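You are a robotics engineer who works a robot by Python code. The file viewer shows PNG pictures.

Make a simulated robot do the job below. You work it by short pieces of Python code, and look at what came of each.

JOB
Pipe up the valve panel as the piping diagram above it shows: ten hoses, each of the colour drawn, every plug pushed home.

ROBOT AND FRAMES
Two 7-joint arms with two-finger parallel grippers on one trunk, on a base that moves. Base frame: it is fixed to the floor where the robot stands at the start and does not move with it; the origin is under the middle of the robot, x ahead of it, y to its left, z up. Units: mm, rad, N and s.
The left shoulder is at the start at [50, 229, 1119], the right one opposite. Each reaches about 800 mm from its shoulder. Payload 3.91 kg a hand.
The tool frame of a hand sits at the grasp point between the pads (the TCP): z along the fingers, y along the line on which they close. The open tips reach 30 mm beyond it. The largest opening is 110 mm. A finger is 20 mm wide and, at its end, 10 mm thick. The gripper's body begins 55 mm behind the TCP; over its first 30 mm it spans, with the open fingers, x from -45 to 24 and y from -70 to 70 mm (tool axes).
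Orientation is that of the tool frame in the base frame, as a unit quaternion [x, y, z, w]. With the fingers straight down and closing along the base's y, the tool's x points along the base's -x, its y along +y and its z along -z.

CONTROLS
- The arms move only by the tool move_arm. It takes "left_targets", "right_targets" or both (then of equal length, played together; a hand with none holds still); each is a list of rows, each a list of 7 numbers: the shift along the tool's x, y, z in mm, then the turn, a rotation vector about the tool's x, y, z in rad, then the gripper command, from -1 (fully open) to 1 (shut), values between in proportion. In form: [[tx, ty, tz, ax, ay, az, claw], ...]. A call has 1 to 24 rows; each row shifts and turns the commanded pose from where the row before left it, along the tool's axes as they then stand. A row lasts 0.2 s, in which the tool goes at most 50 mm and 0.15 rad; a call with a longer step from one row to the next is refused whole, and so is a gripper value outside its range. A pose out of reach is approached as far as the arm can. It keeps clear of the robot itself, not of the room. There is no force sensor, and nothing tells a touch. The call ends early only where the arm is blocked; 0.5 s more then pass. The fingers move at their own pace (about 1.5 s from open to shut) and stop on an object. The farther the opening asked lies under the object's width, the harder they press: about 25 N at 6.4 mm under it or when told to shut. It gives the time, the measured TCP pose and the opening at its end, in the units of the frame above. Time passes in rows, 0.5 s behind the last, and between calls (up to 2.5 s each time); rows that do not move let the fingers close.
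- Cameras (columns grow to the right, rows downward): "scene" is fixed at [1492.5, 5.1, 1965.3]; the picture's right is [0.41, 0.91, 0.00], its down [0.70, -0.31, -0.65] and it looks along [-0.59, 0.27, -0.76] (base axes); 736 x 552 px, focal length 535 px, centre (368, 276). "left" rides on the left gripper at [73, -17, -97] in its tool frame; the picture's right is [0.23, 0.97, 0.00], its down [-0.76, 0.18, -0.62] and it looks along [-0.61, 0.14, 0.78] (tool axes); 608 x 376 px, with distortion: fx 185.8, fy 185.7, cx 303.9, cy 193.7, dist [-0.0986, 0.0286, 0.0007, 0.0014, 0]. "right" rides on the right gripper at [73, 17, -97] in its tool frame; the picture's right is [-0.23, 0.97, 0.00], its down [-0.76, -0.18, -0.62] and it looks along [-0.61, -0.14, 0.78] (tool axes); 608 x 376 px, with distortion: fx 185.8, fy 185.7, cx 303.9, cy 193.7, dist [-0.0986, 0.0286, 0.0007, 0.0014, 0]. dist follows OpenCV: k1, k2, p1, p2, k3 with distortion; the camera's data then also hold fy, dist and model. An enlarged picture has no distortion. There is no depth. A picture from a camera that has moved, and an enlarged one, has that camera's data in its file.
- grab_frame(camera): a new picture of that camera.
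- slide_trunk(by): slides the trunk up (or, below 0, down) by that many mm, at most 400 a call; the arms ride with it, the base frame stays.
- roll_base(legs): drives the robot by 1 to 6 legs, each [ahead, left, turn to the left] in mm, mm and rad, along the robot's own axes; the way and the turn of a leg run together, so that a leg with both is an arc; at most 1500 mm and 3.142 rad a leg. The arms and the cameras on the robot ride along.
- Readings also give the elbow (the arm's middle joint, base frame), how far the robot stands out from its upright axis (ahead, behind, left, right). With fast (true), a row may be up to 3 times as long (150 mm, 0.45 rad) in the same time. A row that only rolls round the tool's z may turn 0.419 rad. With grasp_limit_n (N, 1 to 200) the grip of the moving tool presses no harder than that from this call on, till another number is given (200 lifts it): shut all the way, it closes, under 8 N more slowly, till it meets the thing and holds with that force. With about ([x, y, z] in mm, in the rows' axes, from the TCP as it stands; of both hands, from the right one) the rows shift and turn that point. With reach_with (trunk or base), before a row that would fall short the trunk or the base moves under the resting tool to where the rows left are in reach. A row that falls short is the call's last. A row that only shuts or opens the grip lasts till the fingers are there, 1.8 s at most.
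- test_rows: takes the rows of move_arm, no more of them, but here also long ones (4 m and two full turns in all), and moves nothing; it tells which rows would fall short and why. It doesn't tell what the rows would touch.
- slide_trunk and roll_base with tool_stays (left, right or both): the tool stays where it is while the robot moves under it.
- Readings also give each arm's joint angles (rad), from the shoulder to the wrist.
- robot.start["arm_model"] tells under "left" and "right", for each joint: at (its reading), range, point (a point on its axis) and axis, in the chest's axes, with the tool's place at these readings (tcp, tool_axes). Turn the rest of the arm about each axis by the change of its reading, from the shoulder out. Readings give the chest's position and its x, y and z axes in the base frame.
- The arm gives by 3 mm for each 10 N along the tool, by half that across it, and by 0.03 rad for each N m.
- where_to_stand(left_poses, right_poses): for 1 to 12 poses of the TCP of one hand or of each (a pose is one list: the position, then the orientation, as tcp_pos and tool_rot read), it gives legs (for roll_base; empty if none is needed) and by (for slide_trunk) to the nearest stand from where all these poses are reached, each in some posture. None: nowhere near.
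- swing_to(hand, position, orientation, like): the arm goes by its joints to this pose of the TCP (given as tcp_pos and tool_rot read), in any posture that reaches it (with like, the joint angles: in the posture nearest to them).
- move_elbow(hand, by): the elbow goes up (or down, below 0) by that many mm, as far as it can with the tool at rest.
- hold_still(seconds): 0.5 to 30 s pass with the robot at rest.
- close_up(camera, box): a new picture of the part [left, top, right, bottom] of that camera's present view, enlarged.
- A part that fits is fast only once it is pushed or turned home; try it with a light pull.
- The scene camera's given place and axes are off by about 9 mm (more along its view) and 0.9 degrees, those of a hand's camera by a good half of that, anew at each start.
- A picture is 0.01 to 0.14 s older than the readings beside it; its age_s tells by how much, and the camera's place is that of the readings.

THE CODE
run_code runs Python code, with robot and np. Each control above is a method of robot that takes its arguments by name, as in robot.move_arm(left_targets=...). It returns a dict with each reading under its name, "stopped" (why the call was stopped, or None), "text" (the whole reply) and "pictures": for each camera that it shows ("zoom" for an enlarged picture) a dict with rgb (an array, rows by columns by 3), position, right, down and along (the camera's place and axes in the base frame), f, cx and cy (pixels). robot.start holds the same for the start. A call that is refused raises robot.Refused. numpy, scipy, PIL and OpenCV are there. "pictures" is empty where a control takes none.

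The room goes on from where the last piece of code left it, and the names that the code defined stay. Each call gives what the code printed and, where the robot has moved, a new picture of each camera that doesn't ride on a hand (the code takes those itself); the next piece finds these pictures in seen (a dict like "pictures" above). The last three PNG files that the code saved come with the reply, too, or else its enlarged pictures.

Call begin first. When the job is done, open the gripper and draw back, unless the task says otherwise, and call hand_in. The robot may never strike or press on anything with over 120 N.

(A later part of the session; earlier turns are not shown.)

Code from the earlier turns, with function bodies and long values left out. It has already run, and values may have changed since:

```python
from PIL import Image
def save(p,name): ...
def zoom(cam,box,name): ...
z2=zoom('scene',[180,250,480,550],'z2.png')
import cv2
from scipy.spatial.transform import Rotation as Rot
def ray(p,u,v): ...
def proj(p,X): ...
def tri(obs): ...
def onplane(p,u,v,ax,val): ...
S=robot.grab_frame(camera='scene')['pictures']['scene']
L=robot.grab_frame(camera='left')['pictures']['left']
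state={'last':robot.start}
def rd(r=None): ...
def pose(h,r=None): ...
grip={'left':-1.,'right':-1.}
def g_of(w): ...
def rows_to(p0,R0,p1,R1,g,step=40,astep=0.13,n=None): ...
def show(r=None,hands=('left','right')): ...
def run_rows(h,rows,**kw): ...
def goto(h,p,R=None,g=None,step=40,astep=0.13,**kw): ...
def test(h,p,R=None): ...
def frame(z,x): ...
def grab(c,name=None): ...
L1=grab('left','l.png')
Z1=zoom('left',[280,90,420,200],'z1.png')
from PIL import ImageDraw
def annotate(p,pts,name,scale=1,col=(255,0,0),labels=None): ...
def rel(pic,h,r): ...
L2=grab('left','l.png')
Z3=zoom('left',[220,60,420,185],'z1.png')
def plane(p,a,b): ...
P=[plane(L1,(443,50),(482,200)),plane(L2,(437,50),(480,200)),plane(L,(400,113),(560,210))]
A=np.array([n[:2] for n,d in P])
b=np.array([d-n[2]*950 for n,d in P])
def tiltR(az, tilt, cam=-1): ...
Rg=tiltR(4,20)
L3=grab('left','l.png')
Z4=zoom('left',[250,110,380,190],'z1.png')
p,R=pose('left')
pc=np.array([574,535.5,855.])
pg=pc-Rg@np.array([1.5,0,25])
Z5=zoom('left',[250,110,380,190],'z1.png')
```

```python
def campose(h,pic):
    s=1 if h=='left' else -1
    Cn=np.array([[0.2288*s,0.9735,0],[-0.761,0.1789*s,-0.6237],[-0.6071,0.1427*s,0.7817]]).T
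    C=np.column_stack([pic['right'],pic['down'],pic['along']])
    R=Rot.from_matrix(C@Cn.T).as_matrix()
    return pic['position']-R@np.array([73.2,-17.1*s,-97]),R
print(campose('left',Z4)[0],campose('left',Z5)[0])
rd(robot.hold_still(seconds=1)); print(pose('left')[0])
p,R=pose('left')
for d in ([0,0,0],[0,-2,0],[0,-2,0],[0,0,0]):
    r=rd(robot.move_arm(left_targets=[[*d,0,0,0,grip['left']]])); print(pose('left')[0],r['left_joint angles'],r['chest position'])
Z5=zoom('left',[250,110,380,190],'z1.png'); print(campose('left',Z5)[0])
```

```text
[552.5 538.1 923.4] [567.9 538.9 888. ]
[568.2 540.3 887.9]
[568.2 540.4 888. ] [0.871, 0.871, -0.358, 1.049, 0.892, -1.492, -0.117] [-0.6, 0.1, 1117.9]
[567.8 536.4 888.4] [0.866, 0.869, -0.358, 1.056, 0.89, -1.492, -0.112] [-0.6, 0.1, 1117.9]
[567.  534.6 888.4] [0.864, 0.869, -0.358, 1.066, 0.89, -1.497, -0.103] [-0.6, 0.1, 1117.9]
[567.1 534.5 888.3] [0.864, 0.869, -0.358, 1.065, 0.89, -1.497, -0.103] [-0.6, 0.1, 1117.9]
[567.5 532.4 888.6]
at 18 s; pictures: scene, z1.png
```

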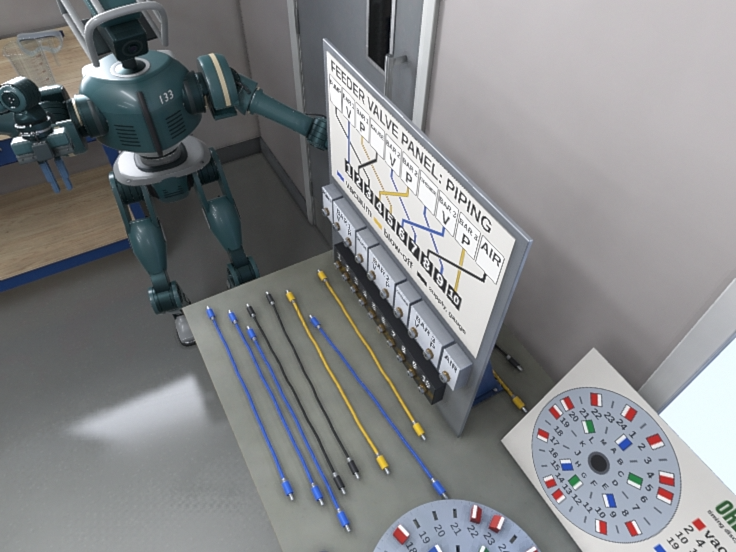

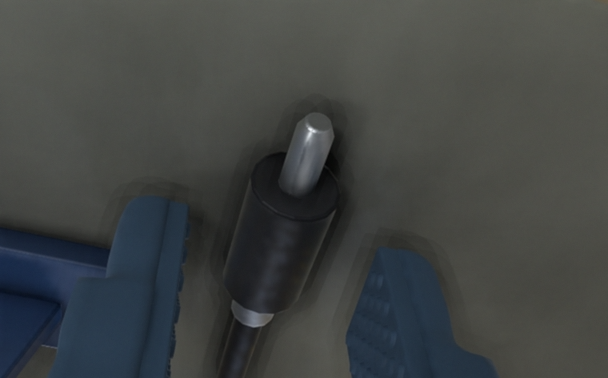

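```python
def skew(v): return np.array([[0,-v[2],v[1]],[v[2],0,-v[0]],[-v[1],v[0],0]])
KF={}
SP,SA=1.1,0.004
def kf_reset(h):
    p,R=pose(h); KF[h]=dict(p=p,R=R,P=np.diag([SP**2]*3+[SA**2]*3))
def kf_step(h,rows):
    k=KF[h];p0=k['p'].copy()
    for r in rows:
        k['p']=k['p']+k['R']@np.array(r[:3]);k['R']=k['R']@Rot.from_rotvec(r[3:6]).as_matrix()
    F=np.eye(6);F[:3,3:]=-skew(k['p']-p0)
    d=np.linalg.norm(k['p']-p0)
    k['P']=F@k['P']@F.T+np.diag([(0.03+0.002*d)**2]*3+[(0.0001+0.000005*d)**2]*3)
def kf_meas(h):
    k=KF[h];p,R=pose(h)
    y=np.r_[p-k['p'],Rot.from_matrix(R@k['R'].T).as_rotvec()]
    k['y']=y
    if np.linalg.norm(y[:3])>7 or np.linalg.norm(y[3:])>0.04:
        print('KF reset',h,np.round(y,3).tolist());kf_reset(h);KF[h]['y']=y;return
    K=k['P']@np.linalg.inv(k['P']+np.diag([SP**2]*3+[SA**2]*3));dx=K@y
    k['p']=k['p']+dx[:3];k['R']=Rot.from_rotvec(dx[3:]).as_matrix()@k['R'];k['P']=(np.eye(6)-K)@k['P']
def est(h): return KF[h]['p'].copy(),KF[h]['R'].copy()
def run2(rows,fuse=True,**kw):
    n=len(next(iter(rows.values())))
    for i in range(0,n,24):
        r=rd(robot.move_arm(**{h+'_targets':v[i:i+24] for h,v in rows.items()},**kw))
        for h,v in rows.items():
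            kf_step(h,v[i:i+24])
            if fuse: kf_meas(h)
        if r['stopped']:
            print('STOPPED',r['stopped'])
            for h in rows: kf_reset(h)
            return r
        if 'short' in r['text']: print(r['text'].split('\n')[0][:300],[l for l in r['text'].split('\n') if 'short' in l])
    return r
def goto(h,p=None,R=None,g=None,step=40,astep=0.13,fuse=True,**kw):
    p0,R0=est(h)
    if p is None:p=p0
    if R is None:R=R0
    if g is not None: grip[h]=g
    return run2({h:rows_to(p0,R0,np.array(p,float),R,grip[h],step,astep)},fuse,**kw)
def shift(h,d,step=20,**kw): return goto(h,est(h)[0]+np.array(d,float),step=step,**kw)
def setgrip(h,w,**kw):
    grip[h]=g_of(w); return run2({h:[[0,0,0,0,0,0,grip[h]]]},False,**kw)
kf_reset('left');kf_reset('right');KF['left']['p']=np.array([567.5,534.8,888.2])
print(Z5['f'],Z5['cx'],Z5['cy'])
ims=[]
for i in range(3):
    shift('left',[0,0,-4 if i==0 else -3],fuse=False); print(est('left')[0],pose('left')[0])
    ims.append(zoom('left',[250,110,380,190],f'z{i}.png'))
```

```text
841.2 251.6 393.7
[567.5 534.8 884.2] [568.3 533.7 883.8]
[567.5 534.8 881.2] [568.3 534.7 881.7]
[567.5 534.8 878.2] [568.2 534.7 881.7]
at 19 s; pictures: scene, z0.png, z1.png, z2.png
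```

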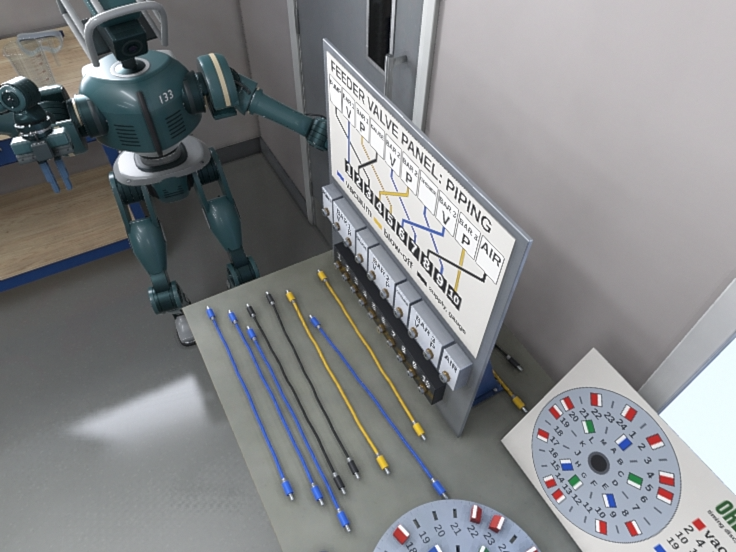

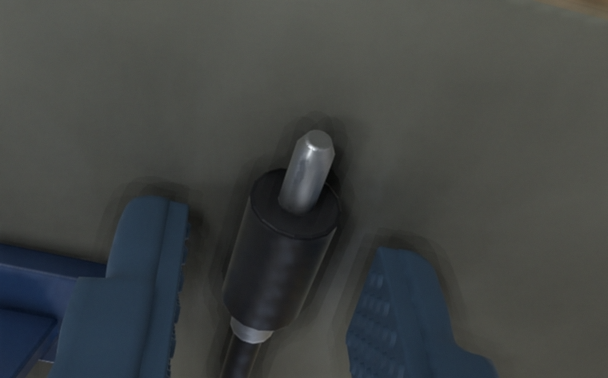

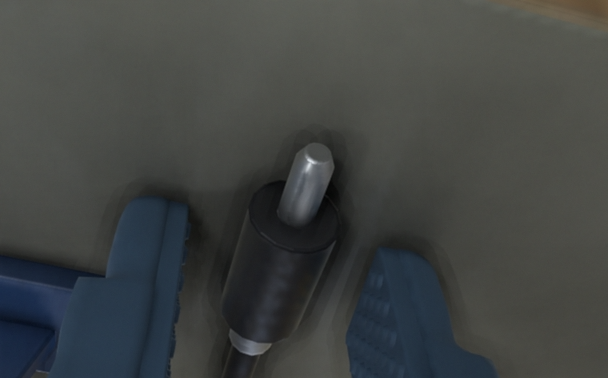

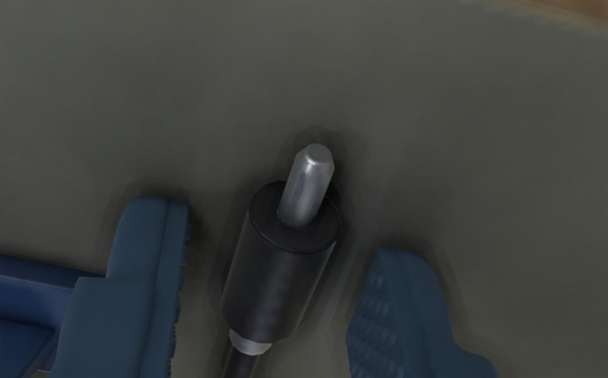

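```python
shift('left',[0,0,4],fuse=False); print(est('left')[0],pose('left')[0])
a=zoom('left',[250,110,380,190],'z0.png')
r=setgrip('left',0); print(r['left_width'],pose('left')[0])
a=zoom('left',[250,110,380,190],'z1.png')
shift('left',[-15,0,30]); print(state['last']['left_width'],est('left')[0],pose('left')[0])
a=zoom('left',[220,100,420,240],'z2.png')
```

```text
[567.5 534.8 882.2] [567.8 533.9 882.5]
12.7 [568.1 533.8 882.8]
12.7 [552.7 535.6 911.8] [552.9 536.4 911.4]
at 21 s; pictures: scene, z0.png, z1.png, z2.png
```

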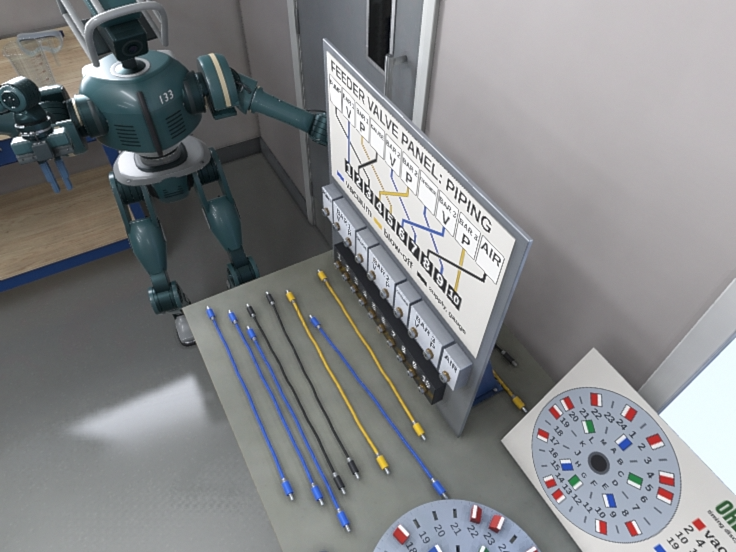

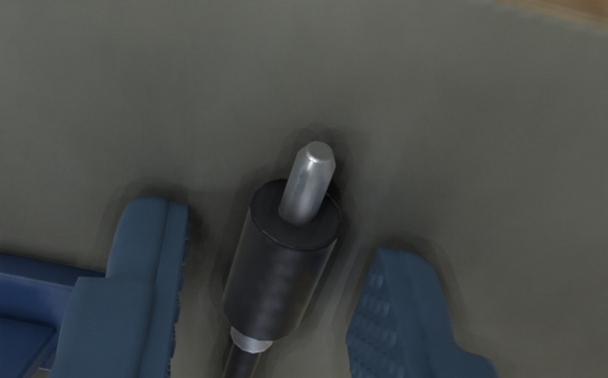

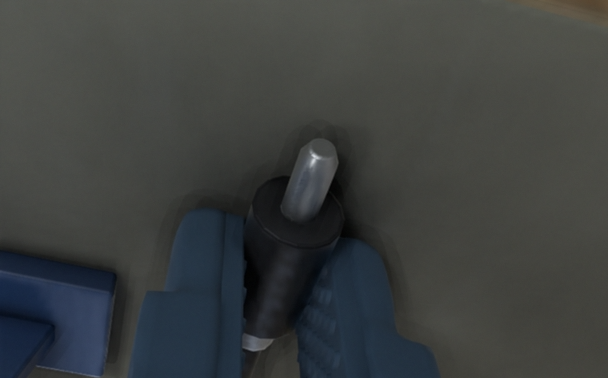

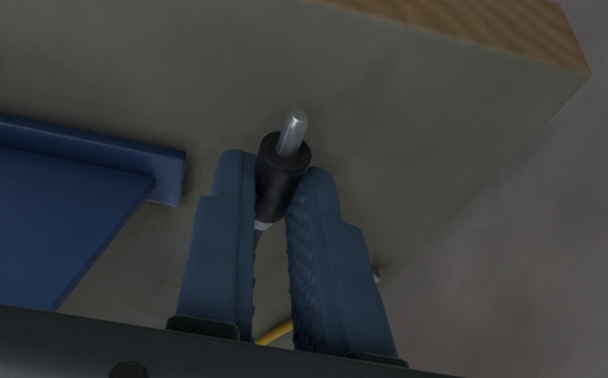

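```python
def trunk(by,**kw):
    z0=state['last']['chest position'][2]
    r=rd(robot.slide_trunk(by=by,**kw))
    for h in('left','right'):
        st=kw.get('tool_stays')
        if st not in(h,'both'): KF[h]['p']=KF[h]['p']+[0,0,by]
        KF[h]['P']=KF[h]['P']+np.diag([1,1,4]+[1e-5]*3); kf_meas(h)
    if r['stopped']:print(r['stopped'])
    return r
shift('left',[-50,0,50])
trunk(150)
Rw=frame([0.75,0.5,-0.45],[0,0,-1])
print(test('right',[430,0,1250],Rw))
goto('right',[430,0,1250],Rw,g=-1); show()
grab('right','r.png');grab('left','l.png');
```

```text
every row is in reach
left p [ 501.1  534.8 1112.6] z [0.34, 0.032, -0.94] x [-0.938, -0.067, -0.341] w 12.7 elb [164.2, 499.5, 1166.0] q [0.72, 1.07, -0.2, 1.41, 1.04, -1.68, 0.02]
right p [ 432.1   -3.5 1250.2] z [0.744, 0.496, -0.448] x [-0.372, -0.249, -0.894] w 110.0 elb [272.5, -384.4, 1422.7] q [2.2, 0.58, -1.92, 2.31, -2.39, 0.91, -1.52]
t 27.8 base [-0.1, -2.6, 0.0] chest [0.8, -0.5, 1268.1] stopped None
at 28 s; pictures: scene, r.png, l.png
```

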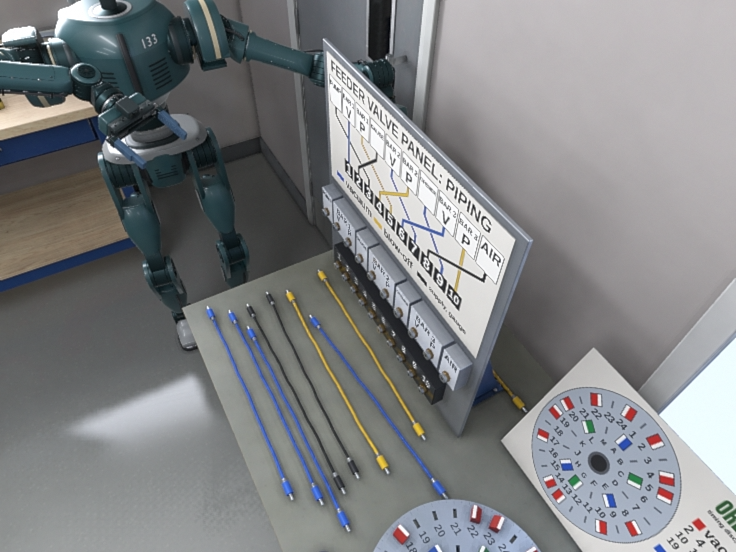

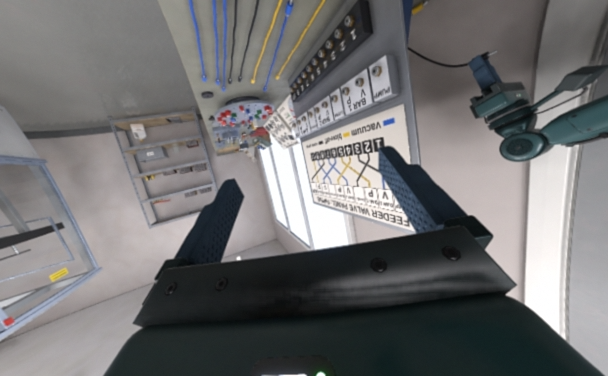

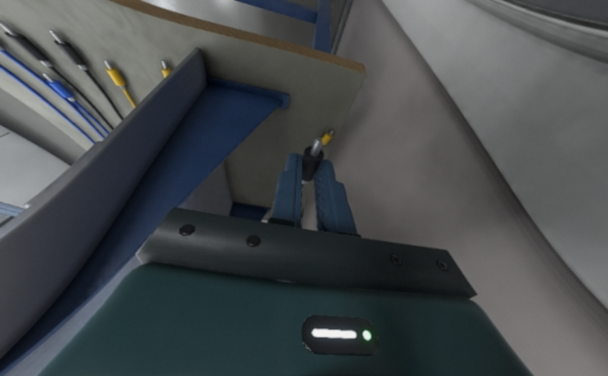

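```python
print(test('left',[380,510,1330]))
goto('left',[380,510,1330],step=25); show(hands=['left']); print(state['last']['stands out'])
grab('right','r.png');grab('left','l.png');
```

```text
every row is in reach
left p [ 379.1  511.1 1330.3] z [0.34, 0.03, -0.94] x [-0.938, -0.068, -0.341] w 12.7 elb [105.4, 535.5, 1292.8] q [1.86, 1.43, -1.07, 1.61, 1.55, -2.02, 0.23]
t 30.6 base [-0.1, -2.6, 0.0] chest [-0.1, -0.0, 1267.8] stopped None
[494.0, 295.0, 587.0, 450.0]
at 31 s; pictures: scene, r.png, l.png
```

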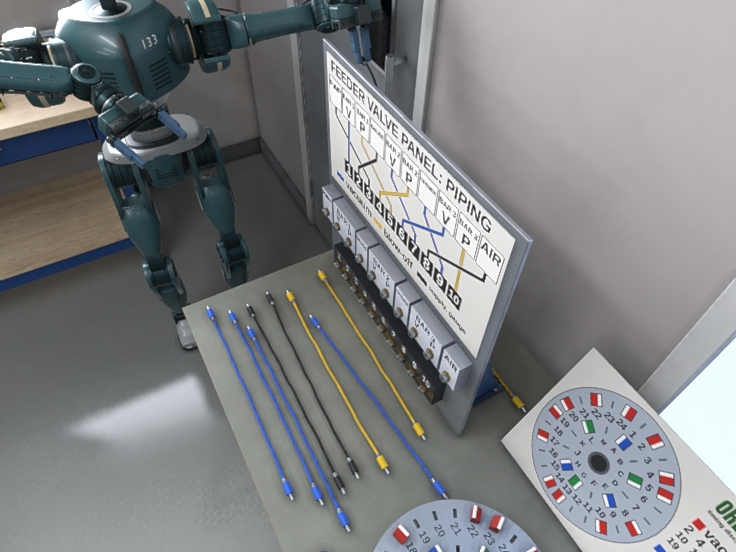

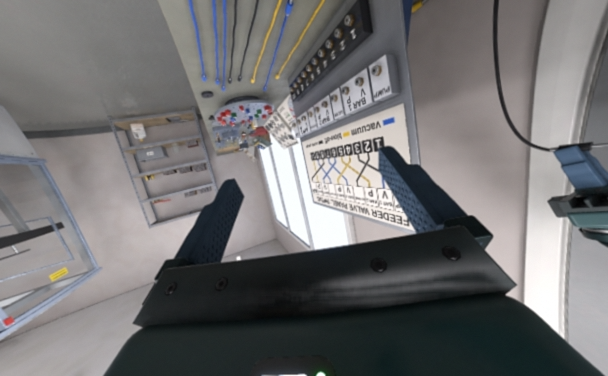

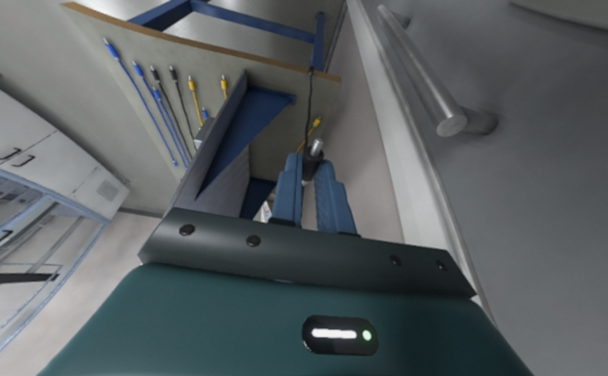

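```python
L4=grab('left')
print('handle top',tri([(L4,452,124),(S,398,58)]), onplane(L4,452,124,2,1300),onplane(L4,452,124,2,1250))
for n,uv in dict(y2=(216,80),y1=(146,75),b4=(178,118),k2=(92,46),k1=(25,30),b3=(60,76)).items(): print(n,onplane(L1,*uv,2,857))
goto('right',[330,-260,1250],tiltR(20,40))
Rn=tiltR(-20,30)
print(test('left',[380,420,1390],tiltR(4,28)))
goto('left',[380,420,1390],tiltR(4,28),step=20)
print(test('left',[380,220,1400],Rn))
goto('left',[380,220,1400],Rn,step=20); show()
grab('right','r.png');grab('left','l.png');
```

```text
handle top (array([ 328.1,  610.6, 1278.4]), [5.2, 5.2]) [ 317.9  581.6 1300. ] [ 338.6  631.9 1250. ]
y2 [594.1 297.3 857. ]
y1 [630.1 195.7 857. ]
b4 [730.3 222.3 857. ]
k2 [610.5 147.2 857. ]
k1 [630.   89.8 857. ]
b3 [700.  68. 857.]
KF reset right [53.3, 128.1, 2.4, 0.091, -0.178, 0.123]
time_s: 34.8 ['right hand out of reach, approached as far as the arm can: row 4 (row 4: joint 4 at its end (1 is at the shoulder); short by 20.0 mm and 0.035 rad)']
every row is in reach
every row is in reach
left p [ 380.1  220.7 1401.3] z [0.469, -0.176, -0.866] x [-0.813, 0.297, -0.501] w 12.7 elb [213.2, 472.3, 1379.1] q [2.11, 0.97, -1.14, 1.93, 1.87, -1.84, 0.74]
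right p [ 383.6 -132.  1252. ] z [0.693, 0.361, -0.625] x [-0.561, -0.276, -0.781] w 110.0 elb [164.3, -487.5, 1403.1] q [2.48, 1.04, -2.05, 2.51, -1.87, 0.93, -1.94]
t 39.3 base [-0.1, -2.6, 0.0] chest [-0.3, -0.8, 1271.6] stopped None
at 40 s; pictures: scene, r.png, l.png
```

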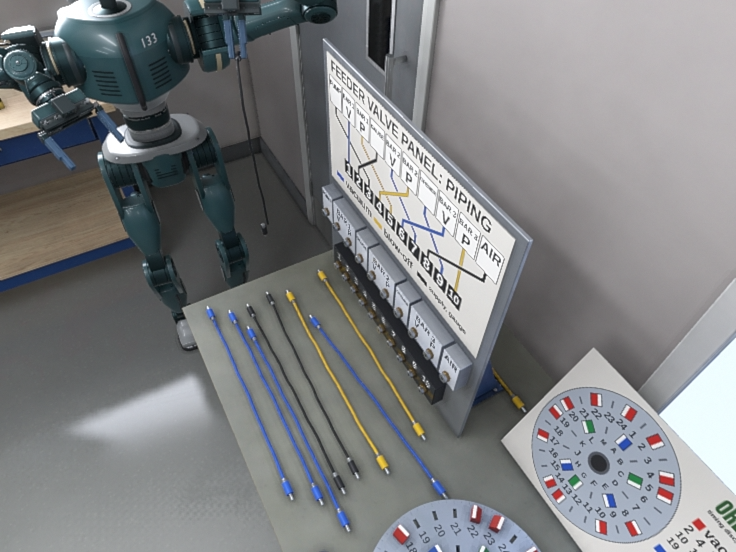

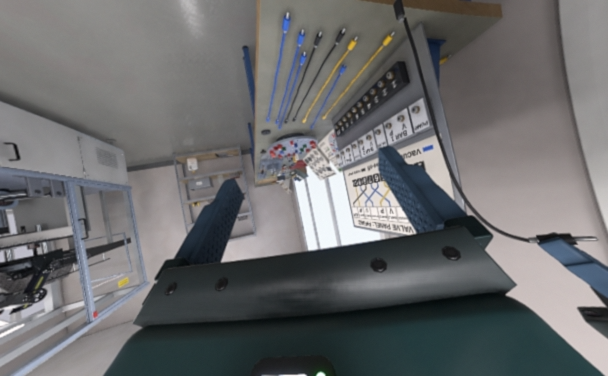

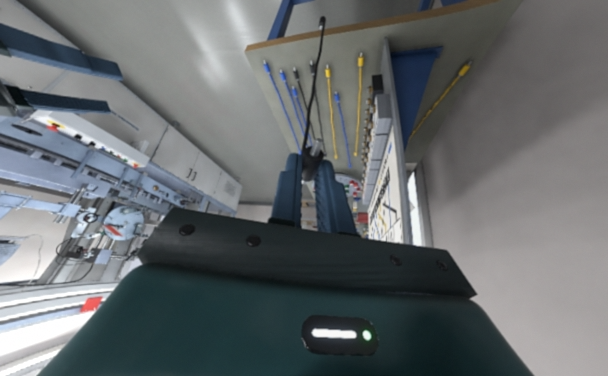

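```python
L5=grab('left');R2=grab('right')
print('free plug',tri([(R2,399,10),(L5,323,22)]))
Z6=zoom('left',[240,30,420,180],'z1.png')
Z7=zoom('right',[240,0,440,150],'z2.png')
def topview(pics,name,x0=480,x1=1400,y0=-100,y1=460,s=1.0,z=855):
    xs=np.arange(x0,x1,1/s);ys=np.arange(y1,y0,-1/s)
    X,Y=np.meshgrid(xs,ys);P=np.stack([X,Y,np.full_like(X,z)],-1).reshape(-1,3)
    outs=[]
    for p in pics:
        uv=proj(p,P).reshape(*X.shape,2).astype(np.float32)
        outs.append(cv2.remap(p['rgb'],uv[...,0],uv[...,1],cv2.INTER_CUBIC))
    ims=[]
    for o in outs:
        im=Image.fromarray(o);d=ImageDraw.Draw(im)
        for x in range(int(np.ceil(x0/100)*100),int(x1),100):
            for y in range(int(np.ceil(y0/100)*100),int(y1),100):
                u,v=(x-x0)*s,(y1-y)*s;d.line([u-3,v,u+3,v],fill=(255,0,0));d.line([u,v-3,u,v+3],fill=(255,0,0))
                if y==int(np.ceil(y0/100)*100)+100 or x==int(np.ceil(x0/100)*100): d.text((u+3,v+2),f'{x},{y}',fill=(255,0,0))
        ims.append(np.array(im))
    Image.fromarray(np.vstack(ims)).save(name)
topview([Z7,z2],'t.png')
```

```text
free plug (array([499.7, 189.3, 913.5]), [8.6, 8.6])
at 42 s; pictures: z1.png, z2.png, t.png
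```

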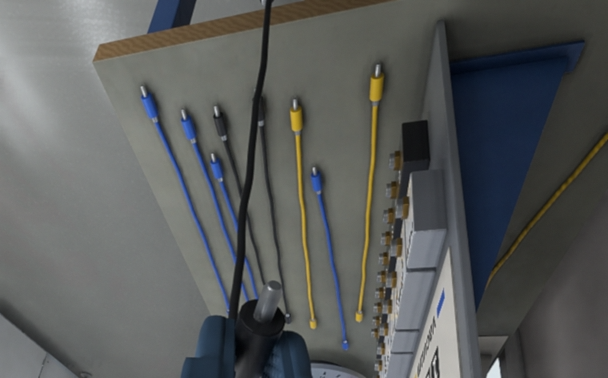

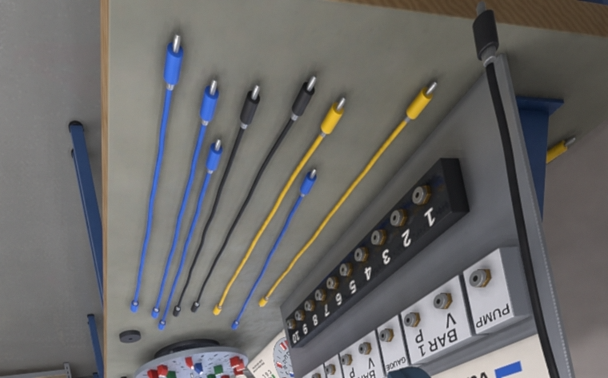

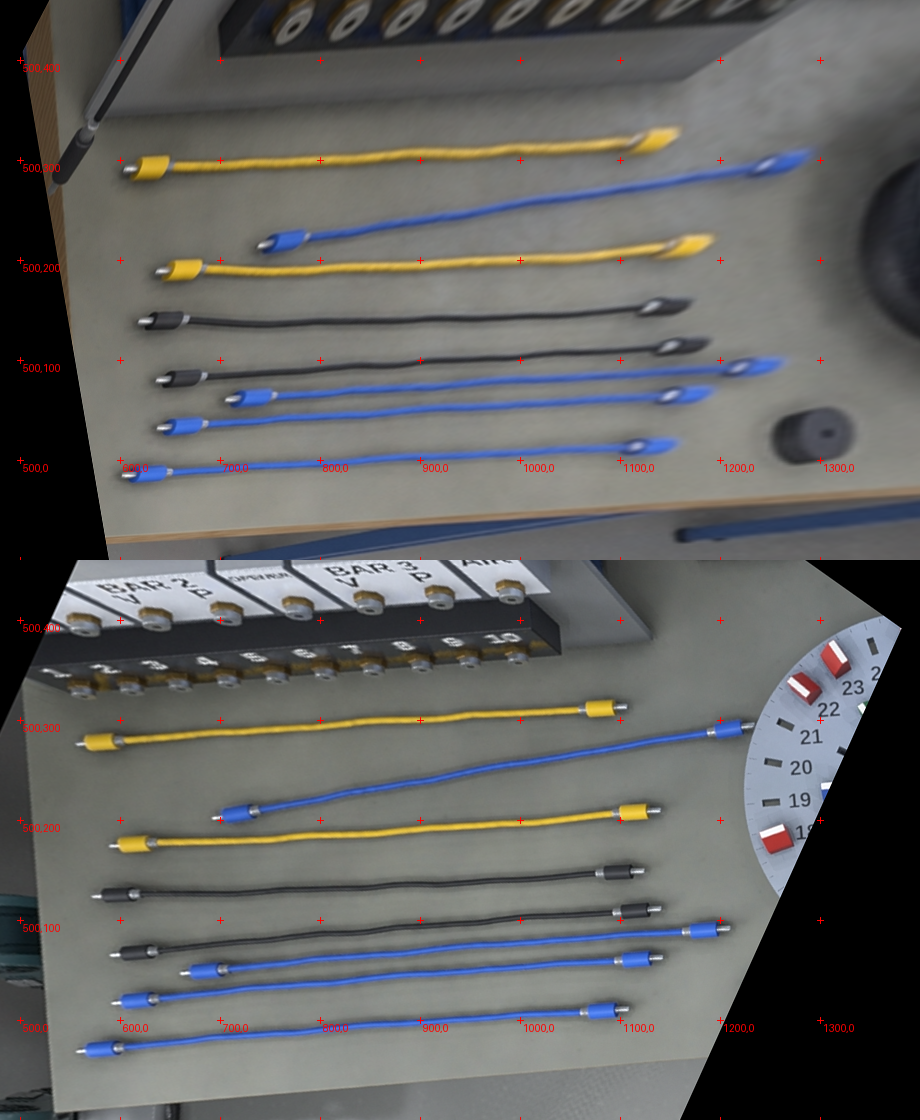

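```python
def base(legs,**kw):
    r=rd(robot.roll_base(legs=legs,**kw)); kf_reset('left');kf_reset('right')
    print('base',r['robot x, y, heading'],r['stopped'],r['stands out']); return r
print(test('left',[690,230,1400],tiltR(4,30)))
print(test('left',[660,230,1390],tiltR(4,30)))
base([[0,-110,0],[270,0,0]]); show()
grab('right','r.png');grab('left','l.png');
```

```text
left hand would fall short: row 6 (row 6: the arm is stretched; short by 8.0 mm and 0.017 rad; no clear posture reaches the last pose from here; it does with the base 100.0 mm ahead and 0.0 to the left; it does with the tool turned by [0.349, -0.349, 0.192] rad about the base axes; with reach_with the robot looks for a place from which the rows are in reach)
every row is in reach
base [265.8, -109.6, -0.001] None [440.0, 295.0, 544.0, 552.0]
left p [ 645.7  111.4 1400.6] z [0.47, -0.173, -0.866] x [-0.813, 0.296, -0.501] w 12.7 elb [474.5, 366.3, 1374.5] q [2.12, 0.97, -1.14, 1.93, 1.87, -1.84, 0.74]
right p [ 650.4 -240.  1251.8] z [0.691, 0.363, -0.625] x [-0.56, -0.277, -0.781] w 110.0 elb [431.2, -600.4, 1403.6] q [2.48, 1.04, -2.05, 2.51, -1.87, 0.93, -1.94]
t 48.5 base [265.8, -109.6, -0.001] chest [265.8, -111.6, 1271.3] stopped None
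at 49 s; pictures: scene, r.png, l.png
```

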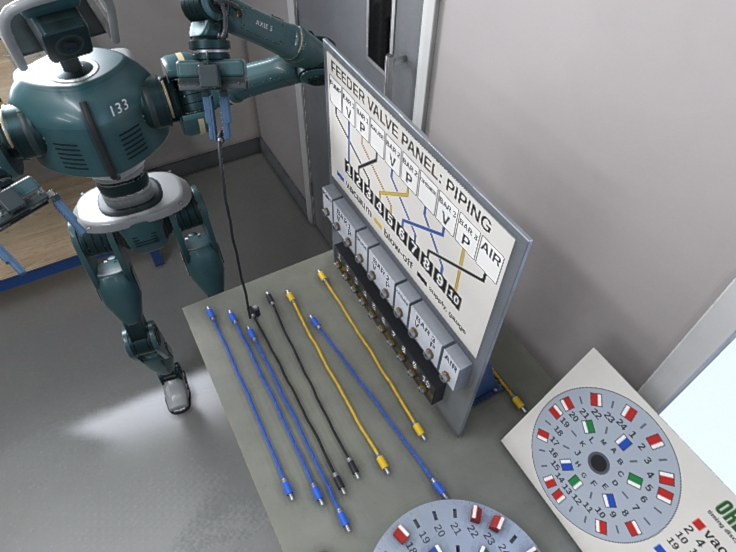

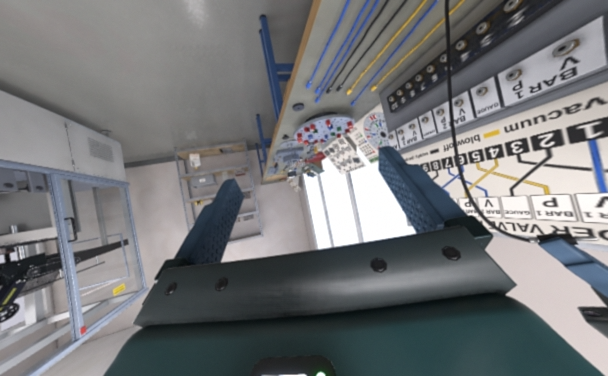

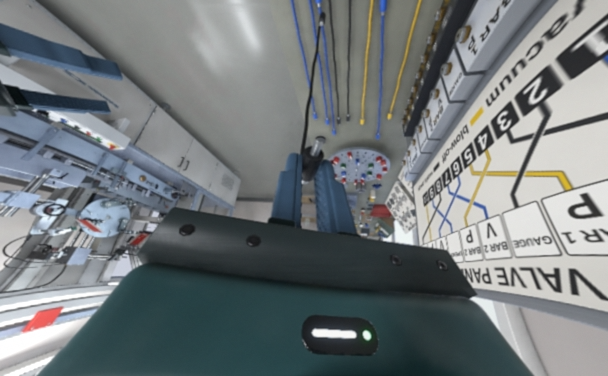

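```python
base([[0,-100,0]])
print(test('left',[920,125,1385],tiltR(4,32)))
goto('left',[760,80,1400],tiltR(0,32),step=15); show(hands=['left'])
goto('left',[915,122,1385],tiltR(4,32),step=15); show(hands=['left'])
rd(robot.hold_still(seconds=2))
L6=grab('left','l.png');Z8=zoom('left',[260,0,400,120],'z1.png')
```

```text
base [270.1, -208.9, 0.005] None [439.0, 295.0, 543.0, 553.0]
every row is in reach
left p [ 761.2   80.7 1399. ] z [0.527, -0.004, -0.85] x [-0.85, -0.001, -0.527] w 12.7 elb [492.7, 251.0, 1373.5] q [2.06, 0.9, -1.28, 1.6, 1.54, -1.81, 0.69]
t 55.5 base [270.2, -209.2, 0.005] chest [266.6, -210.4, 1272.9] stopped None
left p [ 915.7  121.8 1385.3] z [0.533, 0.038, -0.845] x [-0.843, -0.058, -0.534] w 12.7 elb [563.9, 163.8, 1388.1] q [2.0, 0.55, -1.38, 0.8, 1.37, -1.59, 0.29]
t 58.1 base [270.1, -209.2, 0.005] chest [266.2, -210.8, 1269.1] stopped None
at 60 s; pictures: scene, l.png, z1.png
```

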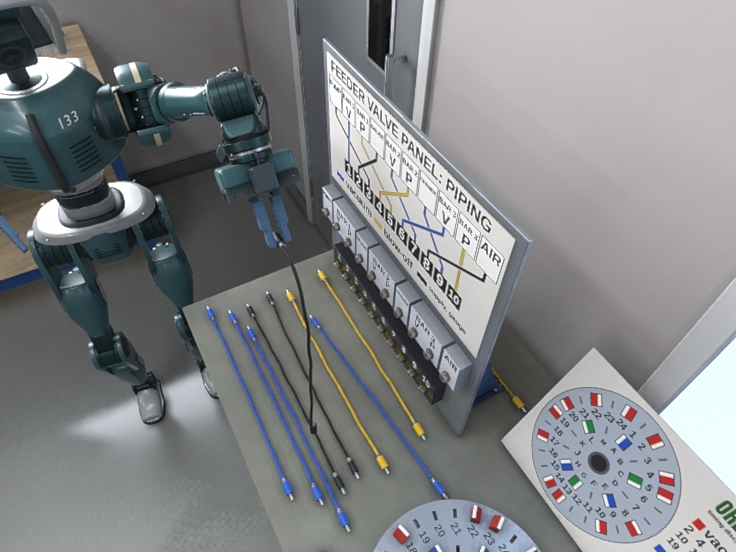

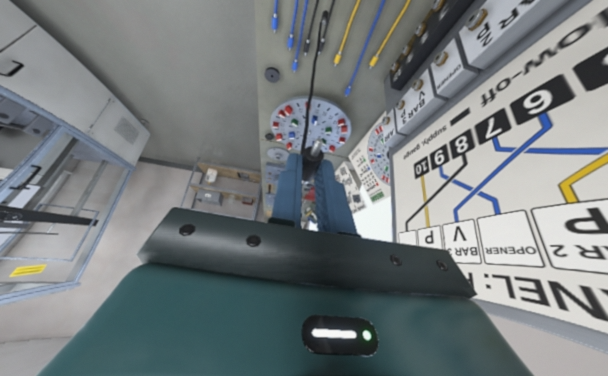

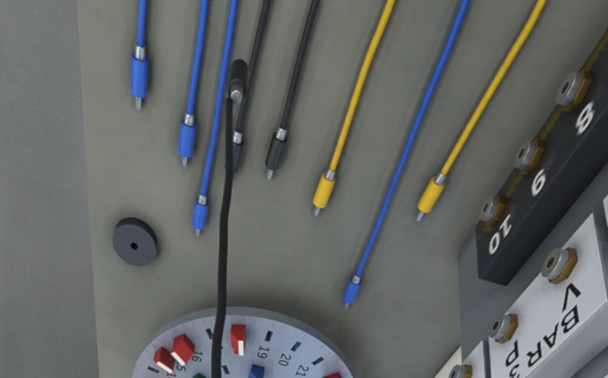

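```python
rd(robot.hold_still(seconds=6))
for i in range(3):
    Z8=zoom('left',[260,0,400,120],f'z{i}.png'); print(onplane(Z8,237,75,2,890))
    rd(robot.hold_still(seconds=0.5))
```

```text
[1064.1  108.3  890. ]
[1064.1  108.3  890. ]
[1064.1  108.3  890. ]
at 70 s; pictures: scene, z0.png, z1.png, z2.png
```

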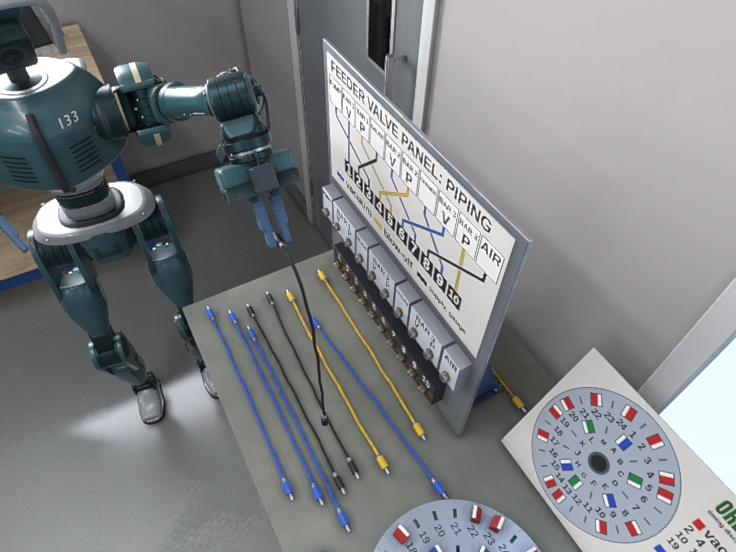

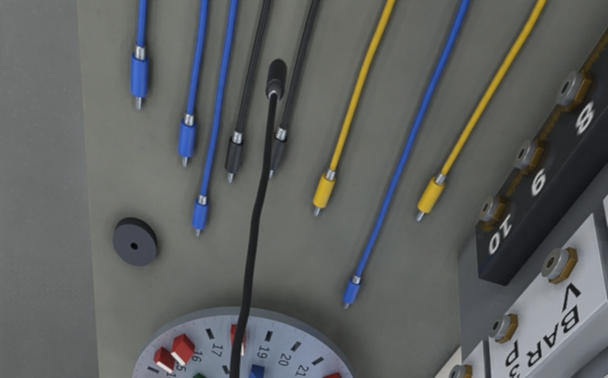

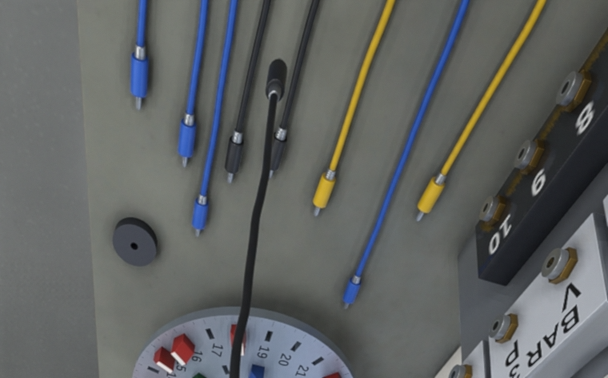

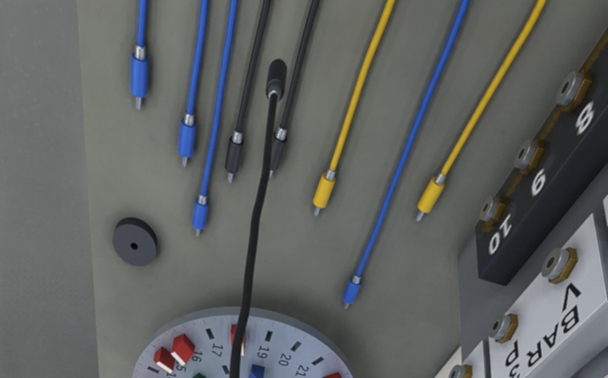

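```python
def path(h,wps,step=20,astep=0.1,fuse=True,**kw):
    p0,R0=est(h);rows=[]
    for p,R in wps:
        p=np.array(p,float)
        if R is None:R=R0
        rows+=rows_to(p0,R0,p,R,grip[h],step,astep);p0,R0=p,R
    return run2({h:rows},fuse,**kw)
off=np.array([-10,0,24])
path('left',[([900,120,1360],None),(np.array([800,116,1288])+off,tiltR(4,20)),(np.array([705,113,1210])+off,tiltR(4,10))],step=15)
show(hands=['left'])
Z8=zoom('scene',[180,250,480,550],'z1.png')
```

```text
left p [ 693.2  111.  1231.7] z [0.177, 0.01, -0.984] x [-0.982, -0.069, -0.177] w 12.7 elb [450.7, 297.2, 1308.2] q [1.79, 1.16, -1.35, 1.91, 1.67, -1.82, 0.83]
t 74.9 base [270.1, -209.2, 0.005] chest [265.4, -209.9, 1273.1] stopped None
at 75 s; pictures: scene, z1.png
```

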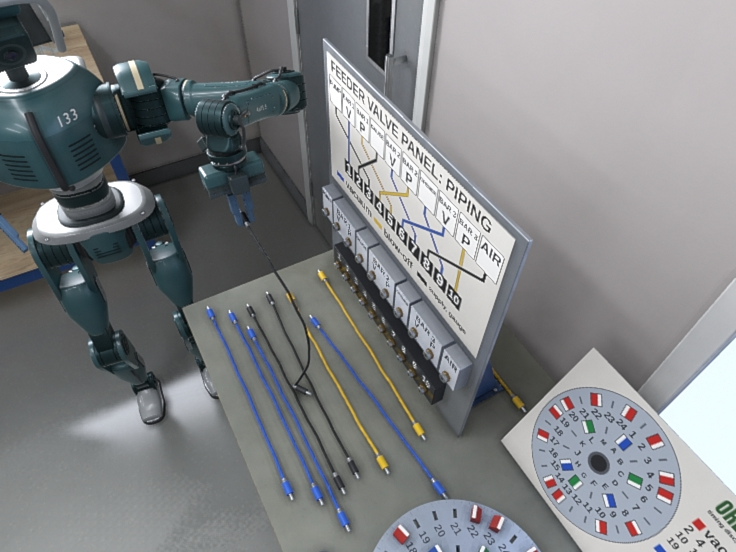

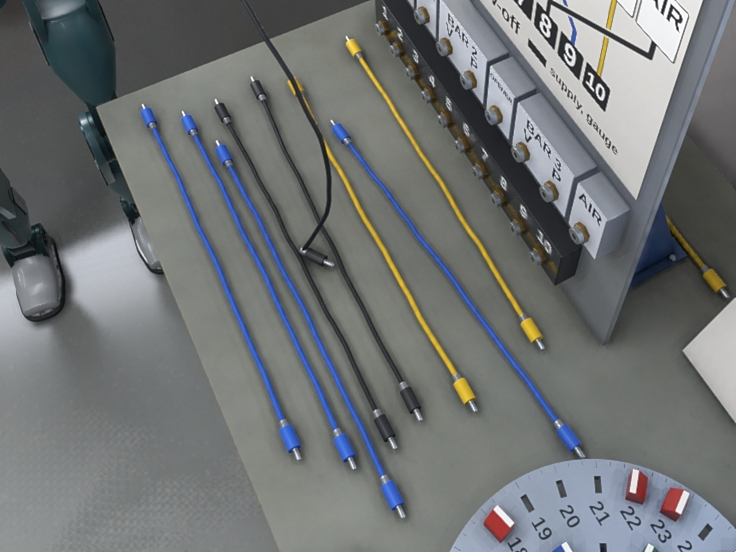

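```python
a=zoom('scene',[250,330,370,420],'z1.png')
grab('left','l.png')
b=zoom('right',[280,0,520,160],'z2.png')
```

```text
at 75 s; pictures: z1.png, l.png, z2.png
```

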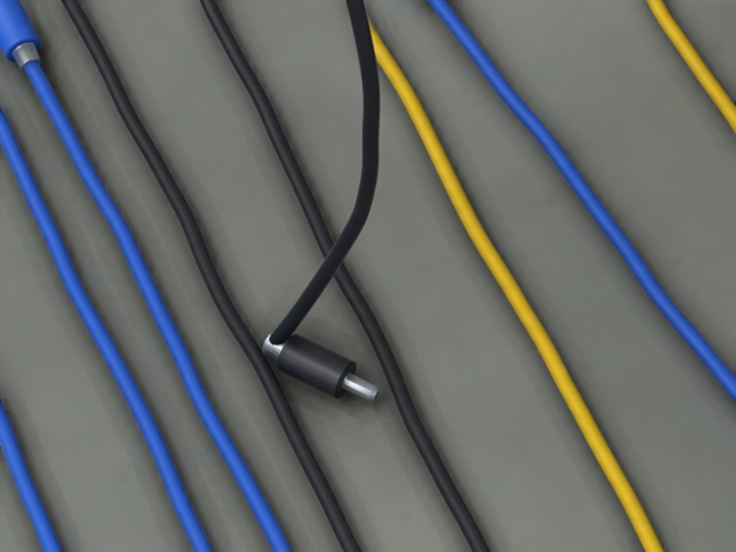

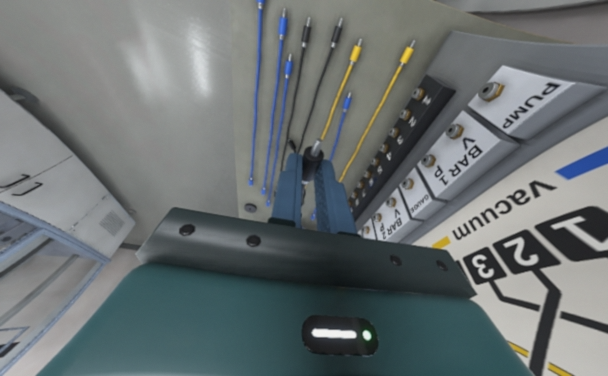

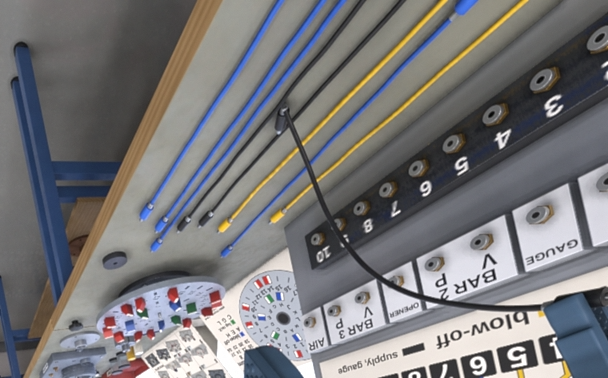

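```python
print(test('left',np.array([570,112,1140])+off,tiltR(4,10)))
path('left',[(np.array([570,112,1140])+off,tiltR(4,10))],step=15)
a=zoom('scene',[180,200,480,500],'z1.png')
path('left',[(np.array([575,112,950])+off,tiltR(4,15))],step=15)
show(hands=['left'])
a=zoom('scene',[180,250,480,550],'z2.png');grab('left','l.png');
```

```text
every row is in reach
left p [564.8 112.9 974.4] z [0.257, 0.02, -0.966] x [-0.963, -0.072, -0.258] w 12.7 elb [337.7, 328.1, 1258.0] q [1.2, 1.56, -1.7, 2.44, 0.92, -1.13, 1.11]
t 80.9 base [270.1, -209.2, 0.005] chest [265.4, -211.1, 1269.2] stopped None
at 81 s; pictures: scene, z1.png, z2.png, l.png
```

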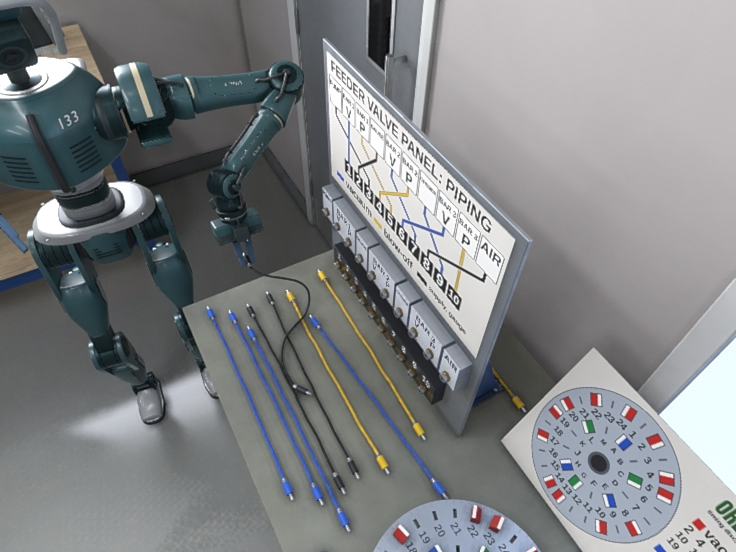

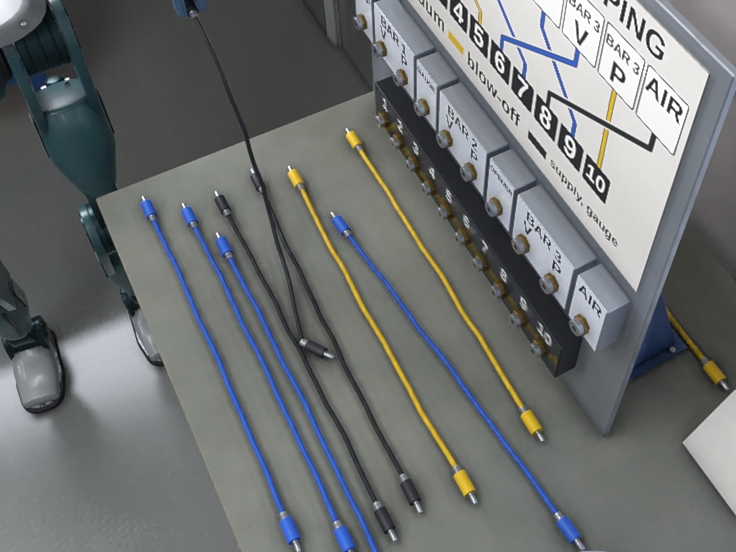

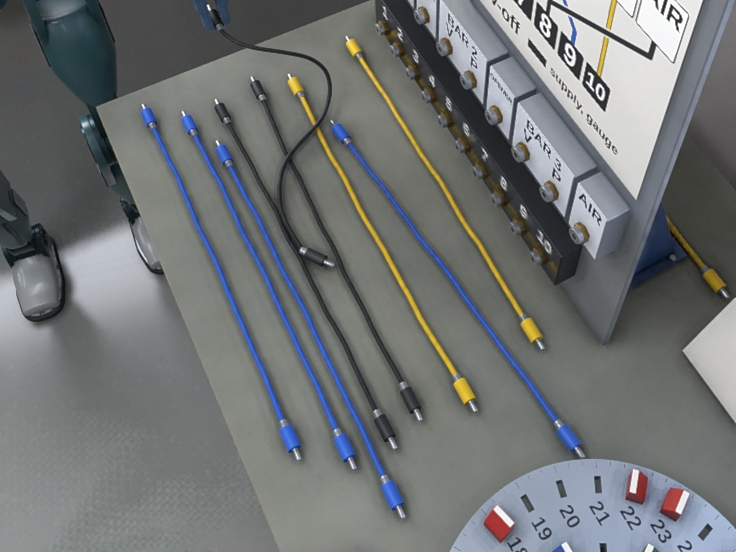

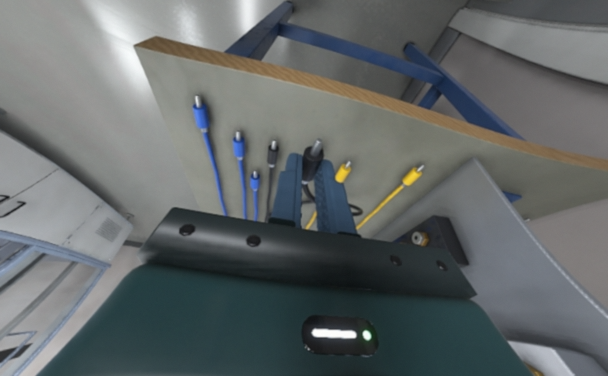

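```python
path('left',[(np.array([600,112,1140])+off,tiltR(4,12)),([780,112,1300],tiltR(4,22)),([850,118,1400],tiltR(4,32))],step=15)
base([[70,0,0]])
path('left',[([985,124,1390],tiltR(4,32))],step=10)
rd(robot.hold_still(seconds=8));show(hands=['left'])
Z8=zoom('left',[260,0,400,120],'z1.png')
```

```text
base [337.0, -217.1, 0.002] None [612.0, 295.0, 487.0, 552.0]
left p [ 985.1  122.6 1391.9] z [0.53, 0.04, -0.847] x [-0.845, -0.059, -0.531] w 12.7 elb [640.5, 155.9, 1384.8] q [1.96, 0.52, -1.24, 0.76, 1.26, -1.64, 0.26]
t 100.5 base [337.4, -217.1, 0.002] chest [335.9, -209.8, 1270.0] stopped None
at 101 s; pictures: scene, z1.png
```

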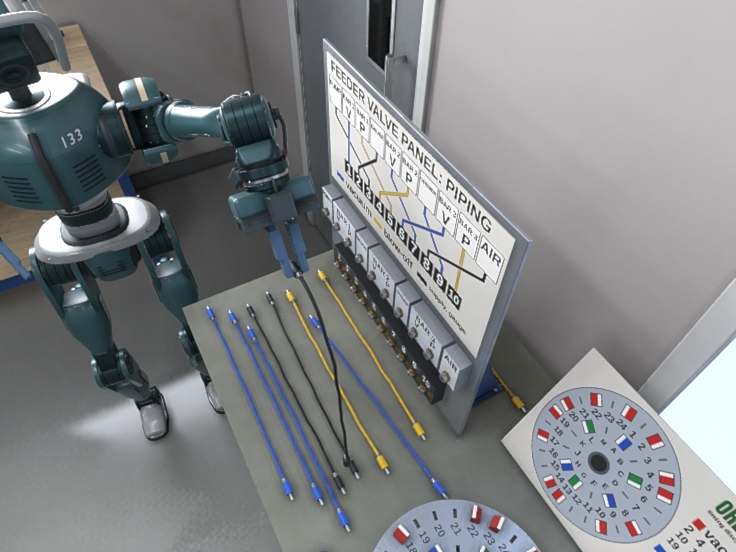

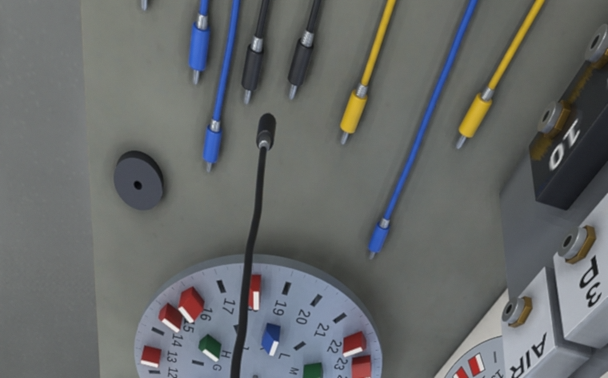

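```python
path('left',[(np.array([985,122,1335])+off,tiltR(4,30)),(np.array([935,120,1292])+off,tiltR(4,22)),(np.array([830,118,1235])+off,tiltR(4,14)),(np.array([725,115,1140])+off,tiltR(4,10))],step=12)
a=zoom('scene',[180,250,480,550],'z1.png')
base([[-110,0,0]],tool_stays='left')
path('left',[(np.array([650,113,1025])+off,tiltR(4,12)),(np.array([612,112,925])+off,tiltR(4,18))],step=12)
show(hands=['left'])
a=zoom('scene',[180,250,480,550],'z2.png');grab('left','l.png');
```

```text
base [230.6, -211.1, 0.004] None [525.0, 295.0, 556.0, 552.0]
left p [604.7 112.7 949.8] z [0.306, 0.017, -0.952] x [-0.949, -0.07, -0.306] w 12.7 elb [352.7, 316.5, 1227.4] q [0.98, 1.34, -1.46, 2.18, 0.9, -1.1, 1.06]
t 117.4 base [230.9, -211.1, 0.004] chest [227.6, -210.1, 1275.0] stopped None
at 117 s; pictures: scene, z1.png, z2.png, l.png
```

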